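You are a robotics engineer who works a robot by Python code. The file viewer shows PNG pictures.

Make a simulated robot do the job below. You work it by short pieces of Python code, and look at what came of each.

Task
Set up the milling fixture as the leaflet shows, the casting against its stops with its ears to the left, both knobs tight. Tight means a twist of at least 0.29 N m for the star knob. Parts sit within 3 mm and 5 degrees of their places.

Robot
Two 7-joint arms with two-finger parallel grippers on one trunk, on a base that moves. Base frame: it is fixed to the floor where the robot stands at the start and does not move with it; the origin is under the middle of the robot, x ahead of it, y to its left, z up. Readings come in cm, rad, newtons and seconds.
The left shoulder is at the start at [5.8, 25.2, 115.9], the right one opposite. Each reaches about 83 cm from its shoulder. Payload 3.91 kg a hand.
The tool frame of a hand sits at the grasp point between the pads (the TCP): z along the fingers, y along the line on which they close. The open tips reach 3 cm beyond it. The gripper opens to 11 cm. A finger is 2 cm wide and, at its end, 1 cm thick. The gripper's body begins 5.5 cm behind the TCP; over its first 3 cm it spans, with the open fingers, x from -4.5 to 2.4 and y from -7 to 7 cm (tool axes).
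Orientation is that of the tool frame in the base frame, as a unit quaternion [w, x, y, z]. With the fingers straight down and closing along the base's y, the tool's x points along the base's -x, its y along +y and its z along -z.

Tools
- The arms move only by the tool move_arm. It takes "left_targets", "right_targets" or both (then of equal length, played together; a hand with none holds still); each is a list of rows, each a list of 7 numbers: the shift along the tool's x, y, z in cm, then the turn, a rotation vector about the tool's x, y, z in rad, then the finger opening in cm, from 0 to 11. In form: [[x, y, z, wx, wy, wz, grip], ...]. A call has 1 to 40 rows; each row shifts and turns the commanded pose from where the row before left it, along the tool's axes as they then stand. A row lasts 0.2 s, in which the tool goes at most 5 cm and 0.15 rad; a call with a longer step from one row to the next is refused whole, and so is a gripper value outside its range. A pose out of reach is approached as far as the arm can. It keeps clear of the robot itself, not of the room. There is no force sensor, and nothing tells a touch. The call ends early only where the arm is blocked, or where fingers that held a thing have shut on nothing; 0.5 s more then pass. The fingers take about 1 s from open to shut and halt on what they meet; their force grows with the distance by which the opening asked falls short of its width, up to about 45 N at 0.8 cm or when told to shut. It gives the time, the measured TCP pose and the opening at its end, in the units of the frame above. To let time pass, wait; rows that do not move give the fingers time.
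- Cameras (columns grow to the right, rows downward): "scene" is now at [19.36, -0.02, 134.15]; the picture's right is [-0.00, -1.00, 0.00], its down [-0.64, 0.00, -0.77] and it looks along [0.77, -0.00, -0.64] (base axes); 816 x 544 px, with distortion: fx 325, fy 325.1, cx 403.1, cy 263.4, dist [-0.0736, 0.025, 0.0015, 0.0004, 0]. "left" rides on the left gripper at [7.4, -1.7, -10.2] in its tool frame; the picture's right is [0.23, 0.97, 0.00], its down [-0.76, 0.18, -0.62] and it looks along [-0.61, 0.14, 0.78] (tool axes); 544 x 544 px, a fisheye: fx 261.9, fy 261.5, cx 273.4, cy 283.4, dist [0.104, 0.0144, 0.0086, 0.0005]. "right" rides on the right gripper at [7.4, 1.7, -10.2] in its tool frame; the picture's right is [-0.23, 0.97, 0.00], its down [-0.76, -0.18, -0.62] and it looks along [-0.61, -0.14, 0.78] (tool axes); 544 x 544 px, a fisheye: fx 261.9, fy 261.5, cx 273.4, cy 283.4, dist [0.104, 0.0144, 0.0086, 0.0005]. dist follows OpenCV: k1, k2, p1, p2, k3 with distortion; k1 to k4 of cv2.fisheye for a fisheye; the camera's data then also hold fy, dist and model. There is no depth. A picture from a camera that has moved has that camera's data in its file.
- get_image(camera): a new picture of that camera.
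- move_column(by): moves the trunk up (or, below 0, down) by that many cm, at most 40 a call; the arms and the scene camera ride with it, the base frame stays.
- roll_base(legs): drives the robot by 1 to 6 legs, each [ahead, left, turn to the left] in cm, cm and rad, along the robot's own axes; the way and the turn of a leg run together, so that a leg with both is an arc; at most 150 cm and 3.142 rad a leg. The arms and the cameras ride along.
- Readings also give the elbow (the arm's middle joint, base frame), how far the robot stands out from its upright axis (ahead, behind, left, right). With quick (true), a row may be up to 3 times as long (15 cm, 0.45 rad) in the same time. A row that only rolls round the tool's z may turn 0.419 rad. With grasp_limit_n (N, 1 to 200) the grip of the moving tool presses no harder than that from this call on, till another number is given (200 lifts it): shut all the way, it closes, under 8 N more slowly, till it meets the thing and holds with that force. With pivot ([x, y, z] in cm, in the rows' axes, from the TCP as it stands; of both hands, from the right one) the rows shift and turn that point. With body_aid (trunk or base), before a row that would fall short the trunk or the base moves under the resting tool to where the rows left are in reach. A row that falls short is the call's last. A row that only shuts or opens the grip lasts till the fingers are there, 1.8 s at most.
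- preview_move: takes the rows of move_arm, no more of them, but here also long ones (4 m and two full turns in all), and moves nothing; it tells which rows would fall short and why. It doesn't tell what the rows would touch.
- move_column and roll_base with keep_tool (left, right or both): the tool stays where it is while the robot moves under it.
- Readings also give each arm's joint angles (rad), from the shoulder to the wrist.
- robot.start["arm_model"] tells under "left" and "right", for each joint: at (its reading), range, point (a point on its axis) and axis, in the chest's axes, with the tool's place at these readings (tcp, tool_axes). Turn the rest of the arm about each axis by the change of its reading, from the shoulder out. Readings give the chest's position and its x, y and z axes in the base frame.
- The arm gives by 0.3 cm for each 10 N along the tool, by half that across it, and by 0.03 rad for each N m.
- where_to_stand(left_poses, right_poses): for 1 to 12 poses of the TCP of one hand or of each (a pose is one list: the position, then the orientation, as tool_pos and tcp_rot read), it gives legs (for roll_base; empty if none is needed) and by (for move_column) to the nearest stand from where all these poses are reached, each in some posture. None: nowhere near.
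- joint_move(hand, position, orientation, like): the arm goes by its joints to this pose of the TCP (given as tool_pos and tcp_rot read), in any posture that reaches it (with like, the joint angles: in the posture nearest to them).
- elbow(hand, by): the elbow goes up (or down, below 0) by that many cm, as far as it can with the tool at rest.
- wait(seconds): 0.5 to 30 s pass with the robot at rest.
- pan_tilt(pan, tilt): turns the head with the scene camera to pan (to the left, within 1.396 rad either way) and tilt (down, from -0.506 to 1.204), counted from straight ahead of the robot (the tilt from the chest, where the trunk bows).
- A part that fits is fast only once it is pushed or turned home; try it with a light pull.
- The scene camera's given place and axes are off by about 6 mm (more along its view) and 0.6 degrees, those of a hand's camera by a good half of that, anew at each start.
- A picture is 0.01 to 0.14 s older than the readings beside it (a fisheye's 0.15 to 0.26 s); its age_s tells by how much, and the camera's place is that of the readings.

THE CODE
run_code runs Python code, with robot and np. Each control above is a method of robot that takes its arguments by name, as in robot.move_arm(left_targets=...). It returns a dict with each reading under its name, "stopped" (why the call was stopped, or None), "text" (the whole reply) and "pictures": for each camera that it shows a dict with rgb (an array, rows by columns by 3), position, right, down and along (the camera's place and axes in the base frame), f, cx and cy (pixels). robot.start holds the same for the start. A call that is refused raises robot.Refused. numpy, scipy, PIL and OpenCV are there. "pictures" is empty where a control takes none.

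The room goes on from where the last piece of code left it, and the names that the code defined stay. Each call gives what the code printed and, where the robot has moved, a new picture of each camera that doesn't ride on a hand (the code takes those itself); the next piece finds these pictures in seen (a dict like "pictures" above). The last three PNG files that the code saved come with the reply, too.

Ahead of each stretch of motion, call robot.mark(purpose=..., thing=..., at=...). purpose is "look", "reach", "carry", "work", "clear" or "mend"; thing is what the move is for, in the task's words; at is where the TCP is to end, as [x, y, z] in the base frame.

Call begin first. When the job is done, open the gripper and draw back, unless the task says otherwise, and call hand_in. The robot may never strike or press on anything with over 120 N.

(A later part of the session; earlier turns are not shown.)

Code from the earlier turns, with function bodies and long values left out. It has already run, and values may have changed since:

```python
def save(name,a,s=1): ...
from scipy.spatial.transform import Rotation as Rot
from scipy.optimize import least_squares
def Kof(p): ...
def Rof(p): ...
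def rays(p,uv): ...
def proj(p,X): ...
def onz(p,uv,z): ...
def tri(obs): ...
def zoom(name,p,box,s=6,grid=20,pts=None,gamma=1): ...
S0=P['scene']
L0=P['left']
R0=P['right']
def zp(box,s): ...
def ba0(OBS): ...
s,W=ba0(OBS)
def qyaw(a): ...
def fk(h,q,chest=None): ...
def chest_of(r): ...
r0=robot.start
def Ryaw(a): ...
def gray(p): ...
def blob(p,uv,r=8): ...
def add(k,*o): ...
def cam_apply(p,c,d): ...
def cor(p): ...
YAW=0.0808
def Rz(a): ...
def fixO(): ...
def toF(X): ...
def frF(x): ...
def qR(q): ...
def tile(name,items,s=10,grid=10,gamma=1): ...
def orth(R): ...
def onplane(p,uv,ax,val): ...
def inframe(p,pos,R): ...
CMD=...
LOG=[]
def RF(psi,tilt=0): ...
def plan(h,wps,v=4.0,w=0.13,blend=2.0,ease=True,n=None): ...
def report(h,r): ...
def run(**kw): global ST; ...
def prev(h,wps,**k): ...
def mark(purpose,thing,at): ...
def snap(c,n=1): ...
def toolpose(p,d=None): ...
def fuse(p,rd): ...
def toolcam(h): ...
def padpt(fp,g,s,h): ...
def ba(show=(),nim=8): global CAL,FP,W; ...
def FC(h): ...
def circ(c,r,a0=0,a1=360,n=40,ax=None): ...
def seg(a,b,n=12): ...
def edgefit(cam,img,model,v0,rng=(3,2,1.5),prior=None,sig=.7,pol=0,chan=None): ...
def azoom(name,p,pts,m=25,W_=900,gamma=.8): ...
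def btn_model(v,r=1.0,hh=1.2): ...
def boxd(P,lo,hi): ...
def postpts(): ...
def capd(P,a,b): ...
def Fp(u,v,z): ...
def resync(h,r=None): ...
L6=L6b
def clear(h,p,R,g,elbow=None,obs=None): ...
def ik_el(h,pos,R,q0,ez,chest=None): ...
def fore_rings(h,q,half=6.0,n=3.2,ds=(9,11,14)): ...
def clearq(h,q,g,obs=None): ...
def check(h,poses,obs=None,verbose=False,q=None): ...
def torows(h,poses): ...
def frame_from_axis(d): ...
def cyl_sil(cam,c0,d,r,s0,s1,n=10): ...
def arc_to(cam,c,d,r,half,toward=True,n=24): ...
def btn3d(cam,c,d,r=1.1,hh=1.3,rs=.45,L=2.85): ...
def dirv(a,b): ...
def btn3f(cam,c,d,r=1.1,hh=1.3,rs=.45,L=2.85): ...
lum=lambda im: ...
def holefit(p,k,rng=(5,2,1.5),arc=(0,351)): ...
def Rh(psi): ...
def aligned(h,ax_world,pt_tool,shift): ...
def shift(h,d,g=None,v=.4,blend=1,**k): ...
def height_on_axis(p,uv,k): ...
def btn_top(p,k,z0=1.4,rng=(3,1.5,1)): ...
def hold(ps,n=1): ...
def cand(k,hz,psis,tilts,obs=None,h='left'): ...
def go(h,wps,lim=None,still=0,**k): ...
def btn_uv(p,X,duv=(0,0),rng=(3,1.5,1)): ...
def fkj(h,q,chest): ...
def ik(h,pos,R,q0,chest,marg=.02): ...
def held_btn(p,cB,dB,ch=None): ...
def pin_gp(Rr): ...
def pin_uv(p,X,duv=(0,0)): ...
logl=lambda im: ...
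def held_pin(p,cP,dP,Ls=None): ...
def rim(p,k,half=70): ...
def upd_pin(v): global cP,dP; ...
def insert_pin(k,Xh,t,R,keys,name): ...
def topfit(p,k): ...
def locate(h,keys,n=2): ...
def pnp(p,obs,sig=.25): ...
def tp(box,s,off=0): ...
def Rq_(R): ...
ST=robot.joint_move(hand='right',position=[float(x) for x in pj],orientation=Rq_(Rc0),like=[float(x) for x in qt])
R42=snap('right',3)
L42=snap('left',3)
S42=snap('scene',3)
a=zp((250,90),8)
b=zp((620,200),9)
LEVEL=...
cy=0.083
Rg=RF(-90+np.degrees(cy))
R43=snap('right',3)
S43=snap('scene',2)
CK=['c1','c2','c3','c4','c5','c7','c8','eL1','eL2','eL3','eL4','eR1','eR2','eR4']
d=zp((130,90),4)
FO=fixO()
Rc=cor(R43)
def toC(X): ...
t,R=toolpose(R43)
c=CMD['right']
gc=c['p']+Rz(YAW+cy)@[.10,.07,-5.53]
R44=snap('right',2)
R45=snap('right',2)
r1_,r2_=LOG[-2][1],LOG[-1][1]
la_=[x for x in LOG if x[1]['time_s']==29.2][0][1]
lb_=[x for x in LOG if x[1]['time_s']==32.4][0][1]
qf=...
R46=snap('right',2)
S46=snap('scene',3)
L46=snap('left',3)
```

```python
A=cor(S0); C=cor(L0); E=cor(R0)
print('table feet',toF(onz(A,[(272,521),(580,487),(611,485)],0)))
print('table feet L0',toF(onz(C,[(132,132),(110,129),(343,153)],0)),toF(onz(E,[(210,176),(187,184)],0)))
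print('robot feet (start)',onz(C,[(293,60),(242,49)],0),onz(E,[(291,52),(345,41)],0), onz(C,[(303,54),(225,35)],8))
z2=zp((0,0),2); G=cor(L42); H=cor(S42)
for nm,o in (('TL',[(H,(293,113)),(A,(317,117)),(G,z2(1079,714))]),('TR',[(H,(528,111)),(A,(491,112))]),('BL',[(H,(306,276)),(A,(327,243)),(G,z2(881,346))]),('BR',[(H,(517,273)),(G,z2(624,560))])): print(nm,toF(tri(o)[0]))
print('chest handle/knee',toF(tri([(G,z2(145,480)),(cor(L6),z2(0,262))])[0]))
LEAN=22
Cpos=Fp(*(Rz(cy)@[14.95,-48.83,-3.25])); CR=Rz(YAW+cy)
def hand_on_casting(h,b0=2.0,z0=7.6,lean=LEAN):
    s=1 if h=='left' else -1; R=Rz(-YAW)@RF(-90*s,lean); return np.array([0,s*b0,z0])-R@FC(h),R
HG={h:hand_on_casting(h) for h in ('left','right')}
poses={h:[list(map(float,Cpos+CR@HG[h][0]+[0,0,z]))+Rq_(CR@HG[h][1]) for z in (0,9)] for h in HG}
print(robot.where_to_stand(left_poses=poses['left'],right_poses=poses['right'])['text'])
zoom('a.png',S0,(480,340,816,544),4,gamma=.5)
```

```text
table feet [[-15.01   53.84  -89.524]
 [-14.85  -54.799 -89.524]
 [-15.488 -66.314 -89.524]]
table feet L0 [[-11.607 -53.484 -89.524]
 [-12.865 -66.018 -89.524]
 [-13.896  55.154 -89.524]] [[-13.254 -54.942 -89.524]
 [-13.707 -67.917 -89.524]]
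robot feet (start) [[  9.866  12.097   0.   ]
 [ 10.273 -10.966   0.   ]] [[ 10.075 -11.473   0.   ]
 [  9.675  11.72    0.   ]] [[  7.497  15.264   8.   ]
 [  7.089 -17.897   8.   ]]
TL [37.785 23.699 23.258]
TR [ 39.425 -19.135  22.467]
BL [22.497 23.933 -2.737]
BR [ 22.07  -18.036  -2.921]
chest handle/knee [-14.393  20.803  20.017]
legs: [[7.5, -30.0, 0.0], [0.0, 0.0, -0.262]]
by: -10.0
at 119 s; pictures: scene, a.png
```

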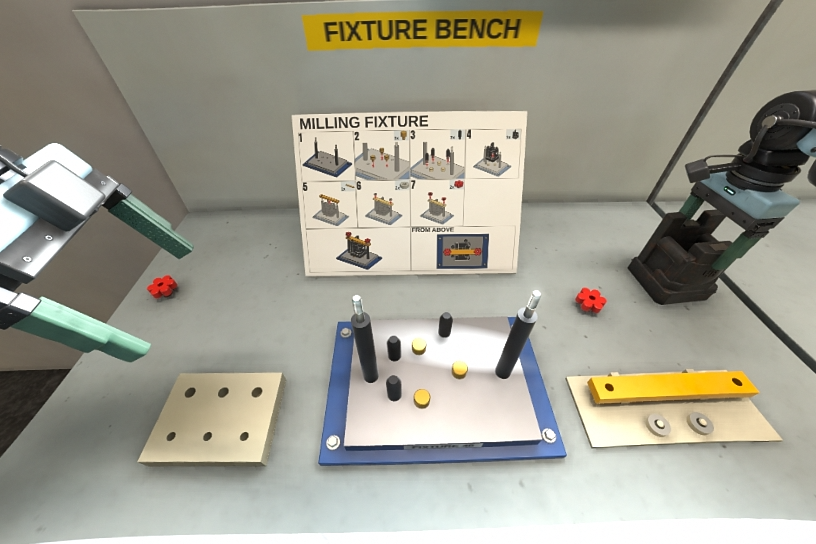

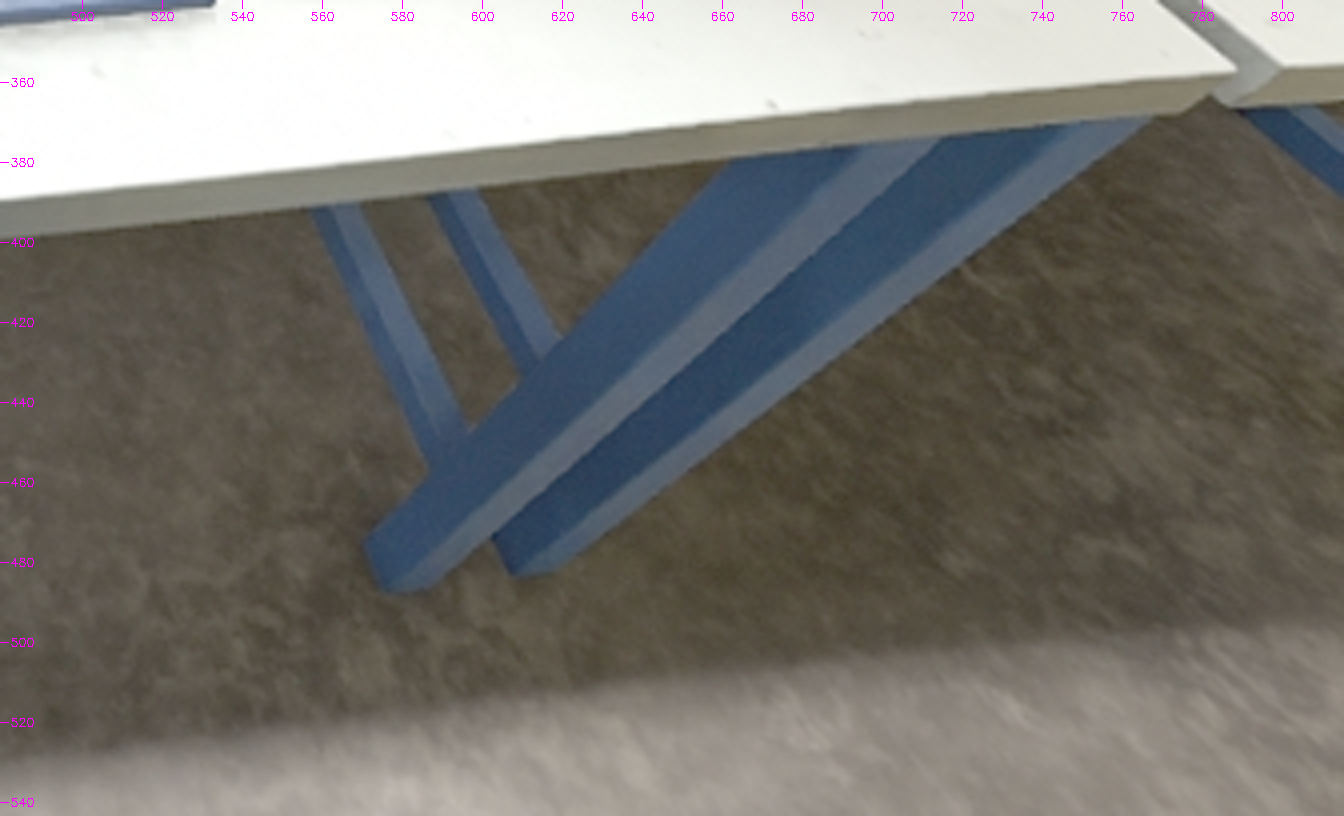

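```python
def hand_pts(h,p,R,g):
    s=-1 if h=='left' else 1; yb=max(5.6,g/2+1.7); out=[]
    for lo,hi in (([-2.3,-5.6,-10.9],[2.4,5.6,-6]),([-1.2,-yb,-7.2],[1.2,yb,-4.9]),([-4.6,-1.8,-11.3],[-2,1.8,-7.3]),([-1.1,g/2,-5],[1,g/2+1.5,2.85]),([-1.1,-g/2-1.5,-5],[1,-g/2,2.85]),([6,s*1.9-2,-13.6],[10.4,s*1.9+2,-8.9])):
        ax=[np.linspace(a,b,max(2,int((b-a)/.7)+1)) for a,b in zip(lo,hi)]; out.append(np.stack(np.meshgrid(*ax),-1).reshape(-1,3))
    out+=[circ([0,0,z],3.8) for z in (-11,-13,-15)]+[circ([0,0,-19],5.3)]
    return np.vstack(out)@R.T+p
from scipy.spatial import cKDTree
CBOX=[([-5,-5.7,0],[5.05,5.7,2.5]),([2.6,-5.35,0],[4.5,5.35,12.3]),([2.6,2.3,0],[4.5,5.35,14.2]),([2.6,-5.35,0],[4.5,-2.3,14.2]),([-4.5,-3.4,0],[-1.5,3.4,12.3]),([-4.2,-5.2,0],[2.6,5.2,10.5])]
def cast_d(P,cp,cR): Q=(P-cp)@cR; return np.min([boxd(Q,lo,hi) for lo,hi in CBOX],0)
for lean,b0 in ((22,2.0),(25,2.0),(28,1.8)):
    HG={h:hand_on_casting(h,b0,7.6,lean) for h in ('left','right')}; PP={h:hand_pts(h,*HG[h],11) for h in HG}
    print(lean,'hand-hand',cKDTree(PP['left']).query(PP['right'])[0].min(),'hand-casting',[cast_d(PP[h],np.zeros(3),np.eye(3)).min() for h in HG],cast_d(PP['left'][:1000],np.zeros(3),np.eye(3)).min())
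HG={h:hand_on_casting(h,2.0,7.6,25) for h in ('left','right')}
def cast_path(c0,wps,v=2.5,w=.09,blend=2.5):
    CMD['c']=dict(p=c0[0],R=c0[1],g=0); ps=plan('c',wps,v=v,w=w,blend=blend); del CMD['c']; return ps
s=-41; ch0=chest_of(LOG[-2][1]); shiftv=Rz(.083)@[0,s,0]; ch1=(ch0[0]+shiftv,ch0[1])
q={h:np.array(ST[h+'_joint angles']) for h in HG}; sv={h:dict(CMD[h]) for h in HG}
pr=gc+[0,0,9]
for k in np.linspace(0,1,15): q['right'],e=ik('right',pr,Rg,q['right'],(ch0[0]+shiftv*k,ch0[1]))
print('right after step',np.round(q['right'],2),e)
CMD['right']=dict(p=pr,R=Rg,g=11); CMD['left']['p']=CMD['left']['p']+shiftv
G_={h:(Cpos+CR@HG[h][0],CR@HG[h][1]) for h in HG}
wl=[(G_['left'][0]-G_['left'][1][:,2]*7,G_['left'][1],11),(G_['left'][0],None,None)]
wr=[(pr+CR@[0,-3,0],RF(-175,0),11),(G_['right'][0]-G_['right'][1][:,2]*7,G_['right'][1],11),(G_['right'][0],None,None)]
for h,w_ in (('left',wl),('right',wr)):
    for p,R,g in plan(h,w_): q[h],e=ik(h,p,R,q[h],ch1)
    print(h,np.round(q[h],2),round(e,2),toF(fk(h,q[h],ch1)[2][3]))
back=38; ch2=(ch1[0]+Rz(.083)@[0,back,0],ch0[1]); Rfin=Rz(YAW+np.pi/2)
for c0,wps,ch in (((Cpos,CR),[(Cpos+[0,0,5],None,None),(Fp(10,-back-1,6.5),Rfin,None)],ch1),((Fp(10,-1,6.5),Rfin),[(Fp(-.2,-.6,6.5),None,None),(Fp(-.2,-.5,1.4),None,None)],ch2)):
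    for i,(cp,cR,_) in enumerate(cast_path(c0,wps)):
        o=[];J={}
        for h in HG:
            q[h],e=ik(h,cp+cR@HG[h][0],cR@HG[h][1],q[h],ch); J[h]=fk(h,q[h],ch)[2]; o+=[np.round(q[h],2),round(e,1)]
        if i%2==0: print(np.round(toF(cp),1),*o,'arms',round(capd(seg(J['left'][3],J['left'][5],30),J['right'][3],J['right'][5]).min(),1))
    print({h:clear(h,cp+cR@HG[h][0],cR@HG[h][1],11) for h in HG})
CMD.update(sv)
```

```text
22 hand-hand 2.0535335358054696 hand-casting [np.float64(0.37197810417989885), np.float64(0.39267192224070513)] 1.4717799704249186
25 hand-hand 2.093714277400127 hand-casting [np.float64(0.401731597082517), np.float64(0.37095074102594816)] 1.4240207315563846
28 hand-hand 1.7397053096037476 hand-casting [np.float64(0.359707459342431), np.float64(0.3856417575522535)] 1.3273754470999872
right after step [ 2.4   0.31 -1.97  1.26 -1.12  1.45 -0.8 ] 1.9976604272372557e-05
left [ 1.98  0.06 -1.62  1.08  1.79 -1.13 -0.53] 0.0 [ -0.649 -11.711  25.74 ]
right [ 2.39  0.44 -2.36  1.35 -0.57  0.92  1.88] 0.0 [ -4.23  -73.404  36.487]
[ 18.9 -47.4  -2.7] [ 1.98  0.06 -1.62  1.08  1.8  -1.14 -0.53] 0.0 [ 2.4   0.44 -2.35  1.35 -0.56  0.93  1.88] 0.0 arms 22.5
[ 18.9 -47.3   0.4] [ 2.03  0.07 -1.6   1.1   1.81 -1.18 -0.49] 0.0 [ 2.45  0.44 -2.34  1.34 -0.55  0.99  1.88] 0.0 arms 22.5
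[ 18.1 -46.6   2.2] [ 2.09  0.13 -1.62  1.24  1.78 -1.14 -0.27] 0.0 [ 2.45  0.42 -2.3   1.3  -0.55  1.09  1.79] 0.0 arms 22.5
[ 17.1 -45.7   2.7] [ 2.13  0.18 -1.66  1.4   1.71 -1.09  0.02] 0.0 [ 2.42  0.39 -2.25  1.24 -0.55  1.19  1.65] 0.0 arms 22.5
[ 16.  -44.7   3.3] [ 2.19  0.22 -1.7   1.52  1.63 -1.07  0.31] 0.0 [ 2.4   0.34 -2.21  1.18 -0.56  1.29  1.52] 0.0 arms 22.5
[ 15.  -43.7   3.8] [ 2.24  0.23 -1.73  1.63  1.56 -1.08  0.6 ] 0.0 [ 2.38  0.29 -2.18  1.13 -0.57  1.38  1.39] 0.0 arms 22.3
[ 14.  -42.7   4.4] [ 2.29  0.23 -1.76  1.71  1.51 -1.12  0.86] 0.0 [ 2.37  0.24 -2.15  1.07 -0.58  1.47  1.26] 0.0 arms 21.5
[ 12.9 -41.8   4.9] [ 2.33  0.22 -1.77  1.77  1.48 -1.17  1.1 ] 0.0 [ 2.36  0.18 -2.13  1.03 -0.6   1.55  1.14] 0.0 arms 20.2
[ 11.9 -40.8   5.5] [ 2.37  0.2  -1.78  1.81  1.47 -1.24  1.33] 0.0 [ 2.35  0.12 -2.1   0.98 -0.63  1.62  1.02] 0.0 arms 18.6
[ 10.9 -39.8   6. ] [ 2.4   0.18 -1.78  1.83  1.48 -1.31  1.53] 0.0 [ 2.35  0.06 -2.08  0.95 -0.65  1.68  0.89] 0.0 arms 16.6
[ 10.1 -39.1   6.4] [ 2.42  0.15 -1.78  1.84  1.5  -1.36  1.67] 0.0 [ 2.35  0.02 -2.07  0.94 -0.68  1.72  0.8 ] 0.0 arms 15.1
{'left': {'body': 22.0, 'bump': 28.3, 'fing': 22.1, 'cam': 29.0, 'brk': 28.8, 'disc': 26.7, 'wrist': 27.5}, 'right': {'body': 26.0, 'bump': 30.5, 'fing': 23.8, 'cam': 36.6, 'brk': 34.9, 'disc': 31.7, 'wrist': 33.7}}
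[ 9.5 -1.   6.5] [ 2.43  0.15 -1.78  1.85  1.51 -1.37  1.7 ] 0.0 [ 2.36  0.02 -2.07  0.97 -0.68  1.72  0.81] 0.0 arms 15.1
[ 5.9 -0.8  6.5] [ 2.45  0.15 -1.76  1.96  1.52 -1.39  1.81] 0.0 [ 2.42  0.1  -2.06  1.2  -0.66  1.62  0.91] 0.0 arms 17.2
[ 1.4 -0.7  6.2] [ 2.48  0.14 -1.73  2.09  1.53 -1.41  1.95] 0.0 [ 2.47  0.16 -2.05  1.43 -0.65  1.51  1.02] 0.0 arms 19.2
[-0.2 -0.5  3.3] [ 2.45  0.11 -1.78  2.15  1.47 -1.39  2.05] 0.0 [ 2.45  0.17 -2.07  1.52 -0.67  1.42  1.05] 0.0 arms 20.0
[-0.2 -0.5  1.4] [ 2.42  0.09 -1.81  2.16  1.42 -1.37  2.08] 0.0 [ 2.42  0.16 -2.08  1.52 -0.69  1.39  1.05] 0.0 arms 20.2
{'left': {'body': 3.6, 'bump': 7.4, 'fing': 1.2, 'cam': 13.0, 'brk': 12.4, 'disc': 9.0, 'wrist': 12.3}, 'right': {'body': 3.2, 'bump': 7.2, 'fing': 1.0, 'cam': 12.5, 'brk': 12.0, 'disc': 8.7, 'wrist': 12.0}}
at 119 s; pictures: none, as the robot has not moved
```

```python
c=CMD['right']; pr=gc+[0,0,8.5]
mark("mend","casting, too heavy for one hand",pr)
run(right=[(gc+[0,0,z],c['R'],g) for z,g in ((2.4,0),(1.6,0),(1.2,0),(1.2,11))])
go('right',[(pr,None,None)],v=3)
mark("reach","casting, with both hands",pr)
def roll(legs,keep=None):
    global ST
    b0=ST['robot x, y, heading']; ST=robot.roll_base(legs=legs,**({'keep_tool':keep} if keep else {})); b1=ST['robot x, y, heading']; dR=Rz(b1[2]-b0[2])
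    for h in ('left','right'):
        if keep not in (h,'both'): CMD[h]['p']=dR@(CMD[h]['p']-[b0[0],b0[1],0])+[b1[0],b1[1],0]; CMD[h]['R']=dR@CMD[h]['R']
        report(h,ST)
    print(b1,[l for l in ST['text'].split('\n') if l.split(':')[0] not in r0]); LOG.append(({h:dict(CMD[h]) for h in CMD},{k:v for k,v in ST.items() if k!='pictures'}))
roll([[0,-41,0]],'right')
S47=snap('scene',3);L47=snap('left',2);R47=snap('right',2);fuse(L47,ST);fuse(R47,ST)
zoom('a.png',R47,(130,60,430,320),3,gamma=.6,pts=proj(cor(R47),[W[k] for k in CK[:7]+['c6','cBL']]))
```

```text
right t 120.3 F [ 18.93 -47.29   9.02] err [0.01 0.07 0.02] [-0.003 -0.     0.   ] gap 10.98 q [2.285, 0.901, -2.1, 0.977, -1.257, 1.428, -1.642] stop None
  >> ["right joints allow a turn about the tool's z of: [4.712, -1.222]"]
right t 121.7 F [ 18.87 -47.27  16.4 ] err [-0.05  0.09  0.1 ] [-0.004  0.001  0.   ] gap 10.98 q [2.395, 0.88, -2.063, 0.932, -1.269, 1.58, -1.658] stop None
  >> ["right joints allow a turn about the tool's z of: [4.712, -1.222]"]
left t 130.5 F [ -2.73 -12.73  24.08] err [ 0.54 -0.46  0.09] [-0.     0.002 -0.007] gap 11.0 q [2.309, 1.218, -1.408, 2.213, 2.105, -1.44, -0.36] stop None
right t 130.5 F [ 18.94 -47.03  16.27] err [ 0.02  0.33 -0.03] [-0.004  0.001  0.   ] gap 10.98 q [2.4, 0.302, -1.981, 1.264, -1.119, 1.438, -0.799] stop None
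[26.66, -44.99, 0.094] []
at 130 s; pictures: scene, a.png
```

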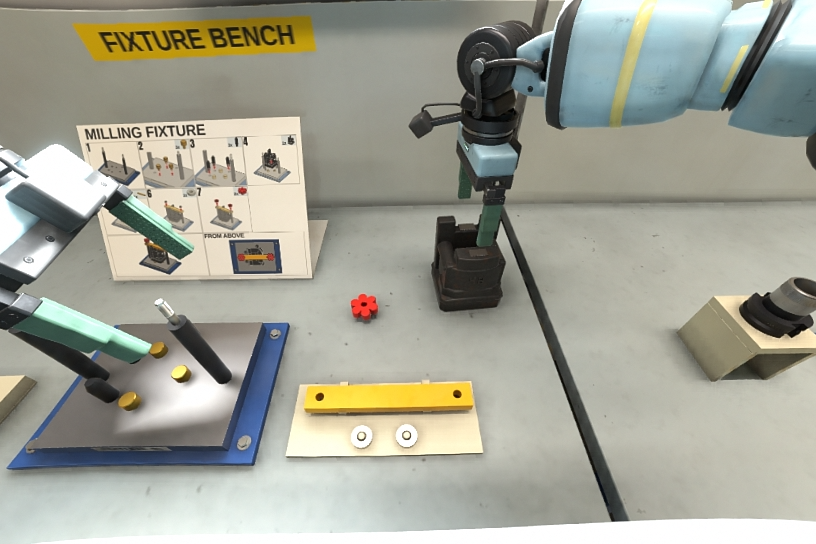

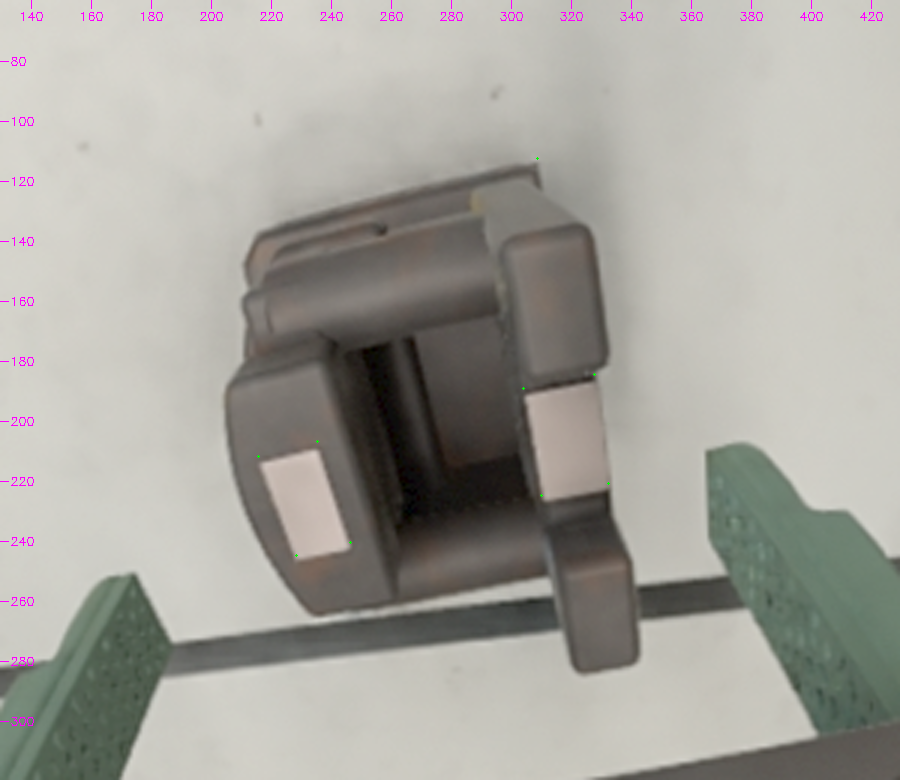

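```python
CM={k:CR.T@(W[k]-Cpos) for k in ['c1','c2','c3','c4','c5','c6','c7','c8','cBL']}
CMD['left']['p']=np.array(ST['left_tool_pos'])-Rz(YAW)@[-.03,.1,.17]; CMD['left']['R']=Rz(-.008)@CMD['left']['R']
CMD['right']['p']=np.array(ST['right_tool_pos'])-Rz(YAW)@[0,.1,.03]
def castfit(obs,c0,flat=True):
    def P_(v): return c0[0]+(np.r_[v[:2],0] if flat else v[:3]),(Rz(v[2]) if flat else Rot.from_rotvec(v[3:]).as_matrix())@c0[1]
    def f(v):
        p,R=P_(v); return np.concatenate([proj(cc,p+R@CM[k])[0]-uv for cc,k,uv in obs])
    s=least_squares(f,np.zeros(3 if flat else 6)); print('cast fit',s.x,np.round(s.fun,1)); return P_(s.x)
d=zp((130,60),3); cc=cor(R47)
Cp1,CR1=castfit([(cc,k,d(*uv)) for k,uv in dict(c1=(260,462),c2=(319,449),c3=(351,549),c4=(298,561),c5=(524,394),c6=(596,381),c7=(608,490),c8=(543,502),cBL=(537,164)).items()],(Cpos,CR))
G_={h:(Cp1+CR1@HG[h][0],CR1@HG[h][1]) for h in HG}; PRE={h:G_[h][0]-G_[h][1][:,2]*4+[0,0,3.6] for h in HG}
pR=plan('right',[(CMD['right']['p']+CR1@[0,-3,0.5],RF(-175,5),11),(PRE['right']+[0,0,1],RF(-235,17),None),(PRE['right'],G_['right'][1],11)],w=.145)
pL=plan('left',[(PRE['left']+CR1@[0,4,2],G_['left'][1],11),(PRE['left'],None,None)],v=1.6,blend=4,n=len(pR))
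print(len(pR),[(round(cKDTree(hand_pts('left',*a_)).query(hand_pts('right',*b_))[0].min(),1),round(min(cast_d(hand_pts('left',*a_),Cp1,CR1).min(),cast_d(hand_pts('right',*b_),Cp1,CR1).min()),1)) for a_,b_ in zip(pL,pR)])
check('left',pL);check('right',pR)
ext={h:[(PRE[h]+(G_[h][0]-PRE[h])*k/4,G_[h][1],11) for k in range(1,5)] for h in HG}
print(robot.preview_move(left_targets=torows('left',pL+ext['left']),right_targets=torows('right',pR+ext['right']))['text'])
```

```text
cast fit [ 0.015 -0.167  0.001] [ 0.1  0.2  0.  -0.2  0.2 -0.3 -0.1  0.   0.   0.6 -0.5  0.1  0.4 -0.3 -0.3 -0.2  0.2 -0.1]
24 [(np.float64(26.5), np.float64(2.9)), (np.float64(26.5), np.float64(2.6)), (np.float64(26.4), np.float64(2.5)), (np.float64(26.1), np.float64(2.5)), (np.float64(25.4), np.float64(2.5)), (np.float64(23.4), np.float64(2.5)), (np.float64(21.6), np.float64(2.6)), (np.float64(20.0), np.float64(2.6)), (np.float64(18.5), np.float64(2.9)), (np.float64(17.1), np.float64(3.3)), (np.float64(15.8), np.float64(3.8)), (np.float64(14.5), np.float64(3.3)), (np.float64(13.2), np.float64(2.8)), (np.float64(12.0), np.float64(2.5)), (np.float64(11.0), np.float64(2.3)), (np.float64(10.0), np.float64(2.1)), (np.float64(9.2), np.float64(2.2)), (np.float64(8.5), np.float64(1.9)), (np.float64(7.8), np.float64(1.3)), (np.float64(6.9), np.float64(1.1)), (np.float64(6.0), np.float64(1.1)), (np.float64(5.6), np.float64(1.1)), (np.float64(5.5), np.float64(1.0)), (np.float64(5.5), np.float64(1.0))]
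24 rows; min clear {'body': 9.0, 'bump': 13.0, 'fing': 4.3, 'cam': 6.2, 'brk': 9.0, 'disc': 11.6, 'wrist': 15.3, 'fore': 3.6} ikerr 0.0 q [ 2.09  0.11 -1.57  1.13  1.85 -1.23 -0.5 ] elbow [ 63. -16. 119.]
24 rows; min clear {'body': 35.7, 'bump': 41.9, 'fing': 35.5, 'cam': 33.0, 'brk': 35.6, 'disc': 39.1, 'wrist': 39.6, 'fore': 41.1} ikerr 0.0 q [ 2.53  0.48 -2.36  1.34 -0.52  1.06  1.88] elbow [ 63. -81. 130.]
every row is in reach
at 130 s; pictures: scene
```

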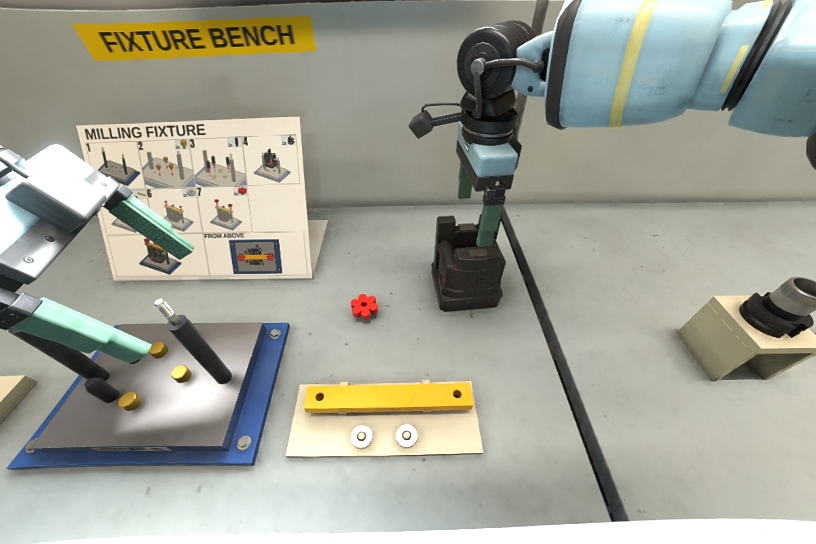

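```python
mark("reach","casting, with both hands",G_['right'][0])
run(left=pL,right=pR)
ST=robot.elbow(hand='left',by=5); report('left',ST); print(toF(ST['left_elbow']))
check('left',ext['left'])
S48=snap('scene',3);L48=snap('left',3);R48=snap('right',3);fuse(L48,ST);fuse(R48,ST)
X=np.array([Cp1+CR1@CM[k] for k in CM])
zoom('a.png',L48,(130,70,430,350),4,gamma=.6,pts=proj(cor(L48),X))
zoom('b.png',R48,(130,70,430,350),4,gamma=.6,pts=proj(cor(R48),X))
```

```text
left t 135.7 F [ 18.6  -42.56  14.27] err [-0.05  0.07  0.18] [-0.001  0.001 -0.002] gap 11.0 q [2.096, 0.11, -1.569, 1.126, 1.861, -1.237, -0.506] stop None
right t 135.7 F [ 19.3  -52.5   14.23] err [-0.07 -0.02  0.11] [-0.     0.    -0.002] gap 10.98 q [2.454, 0.534, -2.203, 1.344, -0.675, 1.11, 1.969] stop None
  >> ["left joints allow a turn about the tool's z of: [2.443, -3.665]", "right joints allow a turn about the tool's z of: [1.222, -5.236]"]
left t 136.8 F [ 18.57 -42.55  14.27] err [-0.07  0.09  0.18] [-0.001  0.001 -0.002] gap 11.0 q [2.262, 0.084, -1.874, 1.127, 2.175, -1.068, -0.593] stop None
[ -1.549 -10.973  34.136]
4 rows; min clear {'body': 29.2, 'bump': 34.9, 'fing': 31.8, 'cam': 22.5, 'brk': 24.7, 'disc': 29.3, 'wrist': 26.8, 'fore': 4.8} ikerr 0.0 q [ 2.14  0.02 -1.93  1.07  2.12 -0.97 -0.61] elbow [ 63. -19. 120.]
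at 137 s; pictures: scene, a.png, b.png
```

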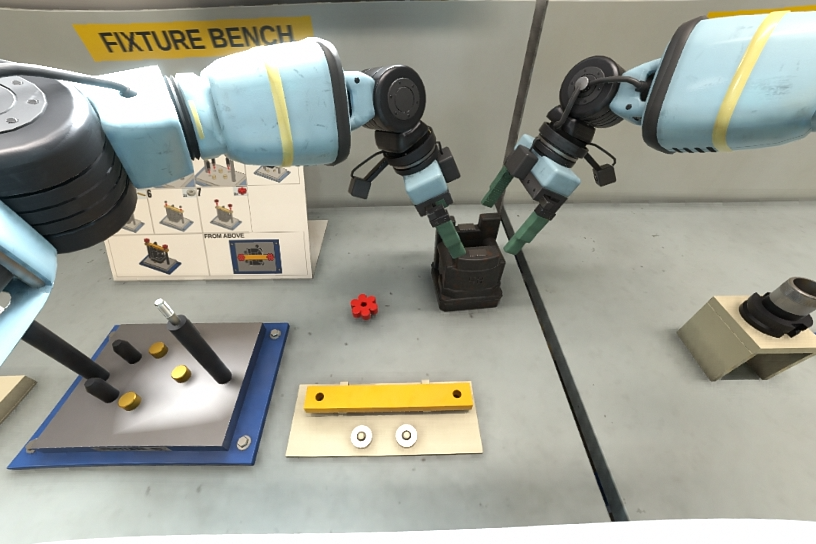

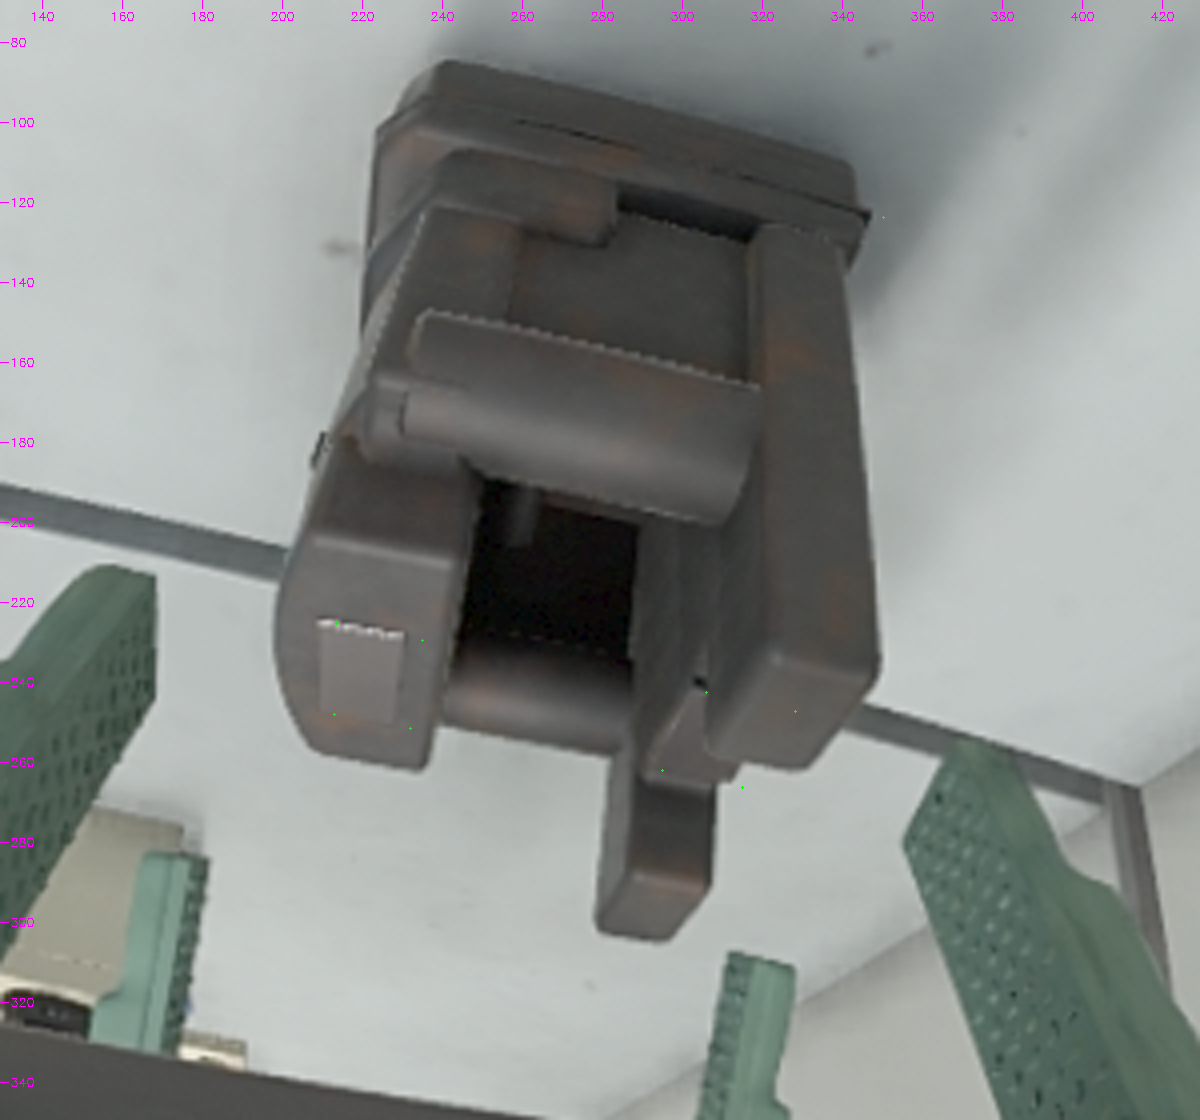

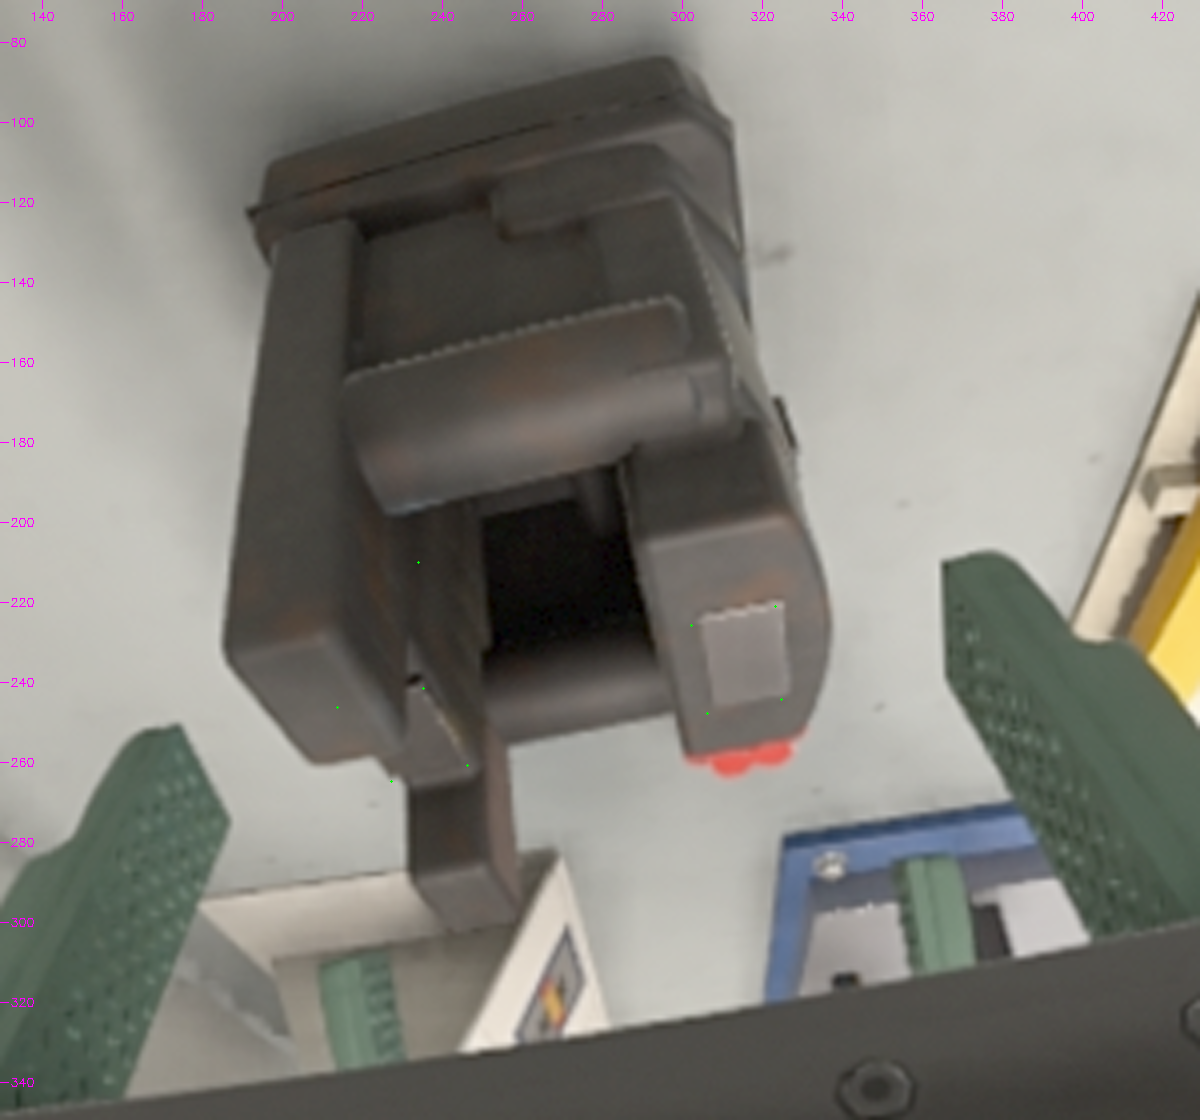

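```python
d=zp((130,70),4)
oL=dict(c1=(318,624),c2=(405,638),c3=(393,724),c4=(316,710),c8=(644,767),c7=(725,784),cBL=(872,212))
oR=dict(c4=(784,603),c3=(699,624),c2=(716,708),c1=(790,694),c5=(476,764),c6=(397,778))
fits={}
for h,p_,o in (('left',L48,oL),('right',R48,oR)):
    pnp(p_,[(Cp1+CR1@CM[k],d(*uv)) for k,uv in o.items()],.25); t,R=toolpose(p_); fits[h]=(t,R)
    print(h,'act-cmd in C',CR1.T@(t-CMD[h]['p']),Rot.from_matrix(R@CMD[h]['R'].T).as_rotvec())
def inC(X): return (np.array(X)-Cp1)@CR1
cl,cr=cor(L48),cor(R48)
print('flash L',inC(onz(cl,[d(872,212),d(700,165),d(520,119)],Cp1[2]+CM['cBL'][2])),'\nflash R',inC(onz(cr,[d(245,209),d(400,165),d(540,127),d(675,92)],Cp1[2]+CM['cBL'][2])))
print('foot L',inC(onz(cl,[d(851,162),d(650,101),d(445,60)],Cp1[2])),'\nfoot R',inC(onz(cr,[d(271,160),d(470,99),d(665,55)],Cp1[2])))
print(CM)
zoom('a.png',S48,(420,200,520,320),8,grid=10,gamma=.55,pts=proj(cor(S48),[Cp1+CR1@x for x in ([-5,4.7,0],[-5,-4.7,0],[-4.2,5.6,0],[-4.2,-5.6,0],CM['c1'],CM['c4'],CM['c3'])]))
```

```text
pnp [ 0.275  0.066 -0.041 -0.002 -0.001  0.003] [-0.2 -0.9 -0.3 -0.1  0.1  0.3  0.5  0.4  0.4  0.2  0.4  0.2 -0.6  0.3]
left act-cmd in C [0.283 0.178 0.105] [-0.004 -0.    -0.001]
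pnp [ 0.128  0.038  0.014  0.001  0.    -0.001] [-0.1 -0.   0.3 -0.7 -0.3  0.6 -0.1  0.4 -0.4 -0.3  0.4  0.2]
right act-cmd in C [0.049 0.011 0.151] [-0.    -0.002 -0.002]
flash L [[ 5.056  5.707  2.304]
 [ 1.423  5.615  2.304]
 [-2.226  5.642  2.304]] 
flash R [[ 5.124 -5.896  2.304]
 [ 1.731 -5.792  2.304]
 [-1.21  -5.791  2.304]
 [-3.982 -5.866  2.304]]
foot L [[ 4.827  5.571  0.   ]
 [ 0.271  5.624  0.   ]
 [-4.122  5.483  0.   ]] 
foot R [[ 4.818 -5.758  0.   ]
 [ 0.177 -5.767  0.   ]
 [-4.116 -5.685  0.   ]]
{'c1': array([-3.681,  1.42 , 12.301]), 'c2': array([-2.191,  1.414, 12.31 ]), 'c3': array([-2.21 , -1.398, 12.306]), 'c4': array([-3.682, -1.438, 12.294]), 'c5': array([ 2.75 ,  1.575, 12.306]), 'c6': array([ 4.393,  1.59 , 12.302]), 'c7': array([ 4.414, -1.213, 12.3  ]), 'c8': array([ 2.737, -1.197, 12.296]), 'cBL': array([5.023, 5.669, 2.304])}
at 137 s; pictures: a.png
```

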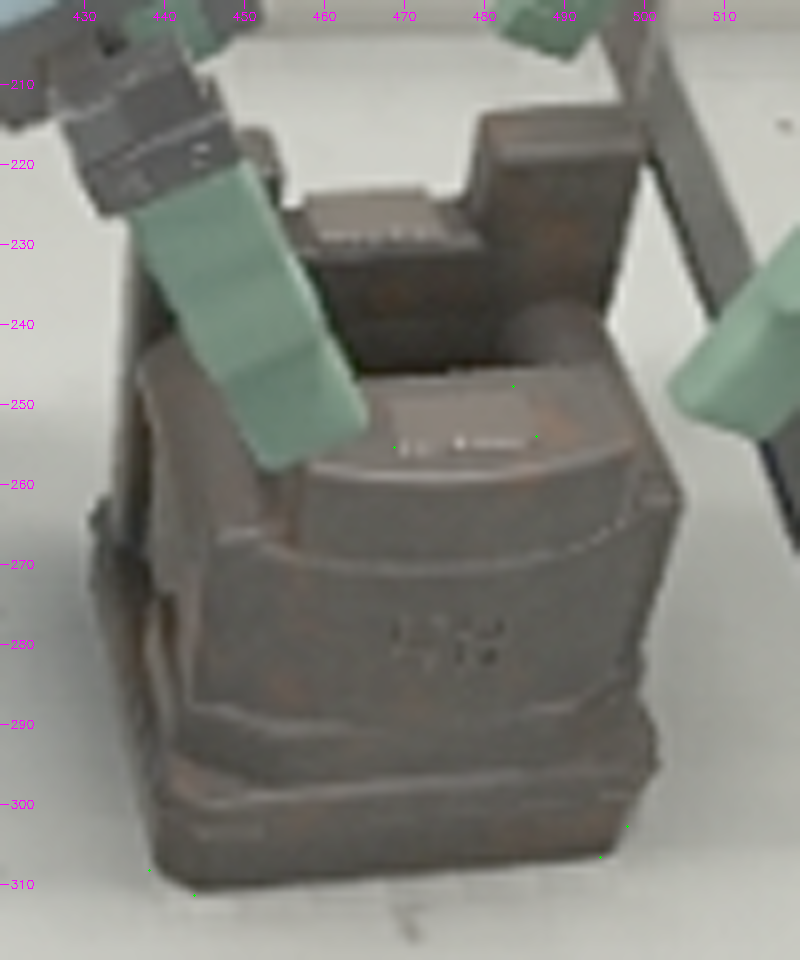

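```python
GC={h:G_[h][0]-(fits[h][0]-CMD[h]['p'])+CR1@[-.02,-.06,0] for h in HG}
mark("reach","casting, with both hands",GC['right'])
ps={h:plan(h,[(GC[h]+(PRE[h]-G_[h][0])*.7,None,None),(GC[h],None,None)],v=2,blend=2,n=6)+[(GC[h],CMD[h]['R'],11),(GC[h],CMD[h]['R'],0)] for h in HG}
run(**ps,grasp_limit_n=200)
L49=snap('left',2);R49=snap('right',2);S49=snap('scene',2);fuse(L49,ST);fuse(R49,ST)
CC=dict(p=Cp1.copy(),R=CR1.copy())      # commanded pose of the casting
REL={h:(CC['R'].T@(CMD[h]['p']-CC['p']),CC['R'].T@CMD[h]['R']) for h in HG}
def cposes(wps,still=0,**k):
    cp=hold(cast_path((CC['p'],CC['R']),wps,**k),still)
    return cp,{h:[(p+R@REL[h][0],R@REL[h][1],0) for p,R,_ in cp] for h in REL}
def cgo(wps,still=0,**k):
    cp,ps=cposes(wps,still,**k); r=run(**ps); CC['p'],CC['R']=cp[-1][:2]; return r
mark("carry","casting, with both hands",Fp(3.4,0,11.5))
cgo([(CC['p']+[0,0,2.6],None,None)],v=.7,blend=2,still=1)
L50=snap('left',2);R50=snap('right',2);S50=snap('scene',2);fuse(L50,ST);fuse(R50,ST)
tile('a.png',[(L49,(130,70,430,360)),(L50,(130,70,430,360))],3,grid=20,gamma=.6)
tile('b.png',[(R49,(130,70,430,360)),(R50,(130,70,430,360))],3,grid=20,gamma=.6)
tile('c.png',[(S49,(410,200,530,330)),(S50,(410,200,530,330))],5,gamma=.6)
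```

```text
left t 139.5 F [ 18.51 -44.36   7.01] err [0.01 0.22 0.25] [-0.001  0.001 -0.002] gap 9.07 q [2.154, 0.021, -1.944, 1.089, 2.14, -0.949, -0.604] stop None
right t 139.5 F [ 19.25 -50.88   6.94] err [ 0.08 -0.    0.2 ] [-0.002  0.001  0.001] gap 9.06 q [2.306, 0.51, -2.187, 1.358, -0.757, 0.983, 1.981] stop None
  >> ["left joints allow a turn about the tool's z of: [2.443, -3.84]", "right joints allow a turn about the tool's z of: [1.222, -5.236]"]
left t 141.4 F [ 18.65 -44.46   9.45] err [0.15 0.12 0.09] [0.001 0.008 0.002] gap 9.06 q [2.189, 0.03, -1.909, 1.096, 2.14, -0.997, -0.586] stop None
right t 141.4 F [ 19.26 -50.8    9.27] err [ 0.1   0.07 -0.07] [-0.002  0.004 -0.001] gap 9.05 q [2.349, 0.517, -2.173, 1.363, -0.747, 1.026, 1.998] stop None
  >> ["left joints allow a turn about the tool's z of: [2.443, -3.84]", "right joints allow a turn about the tool's z of: [1.222, -5.236]"]
at 141 s; pictures: scene, a.png, b.png, c.png
```

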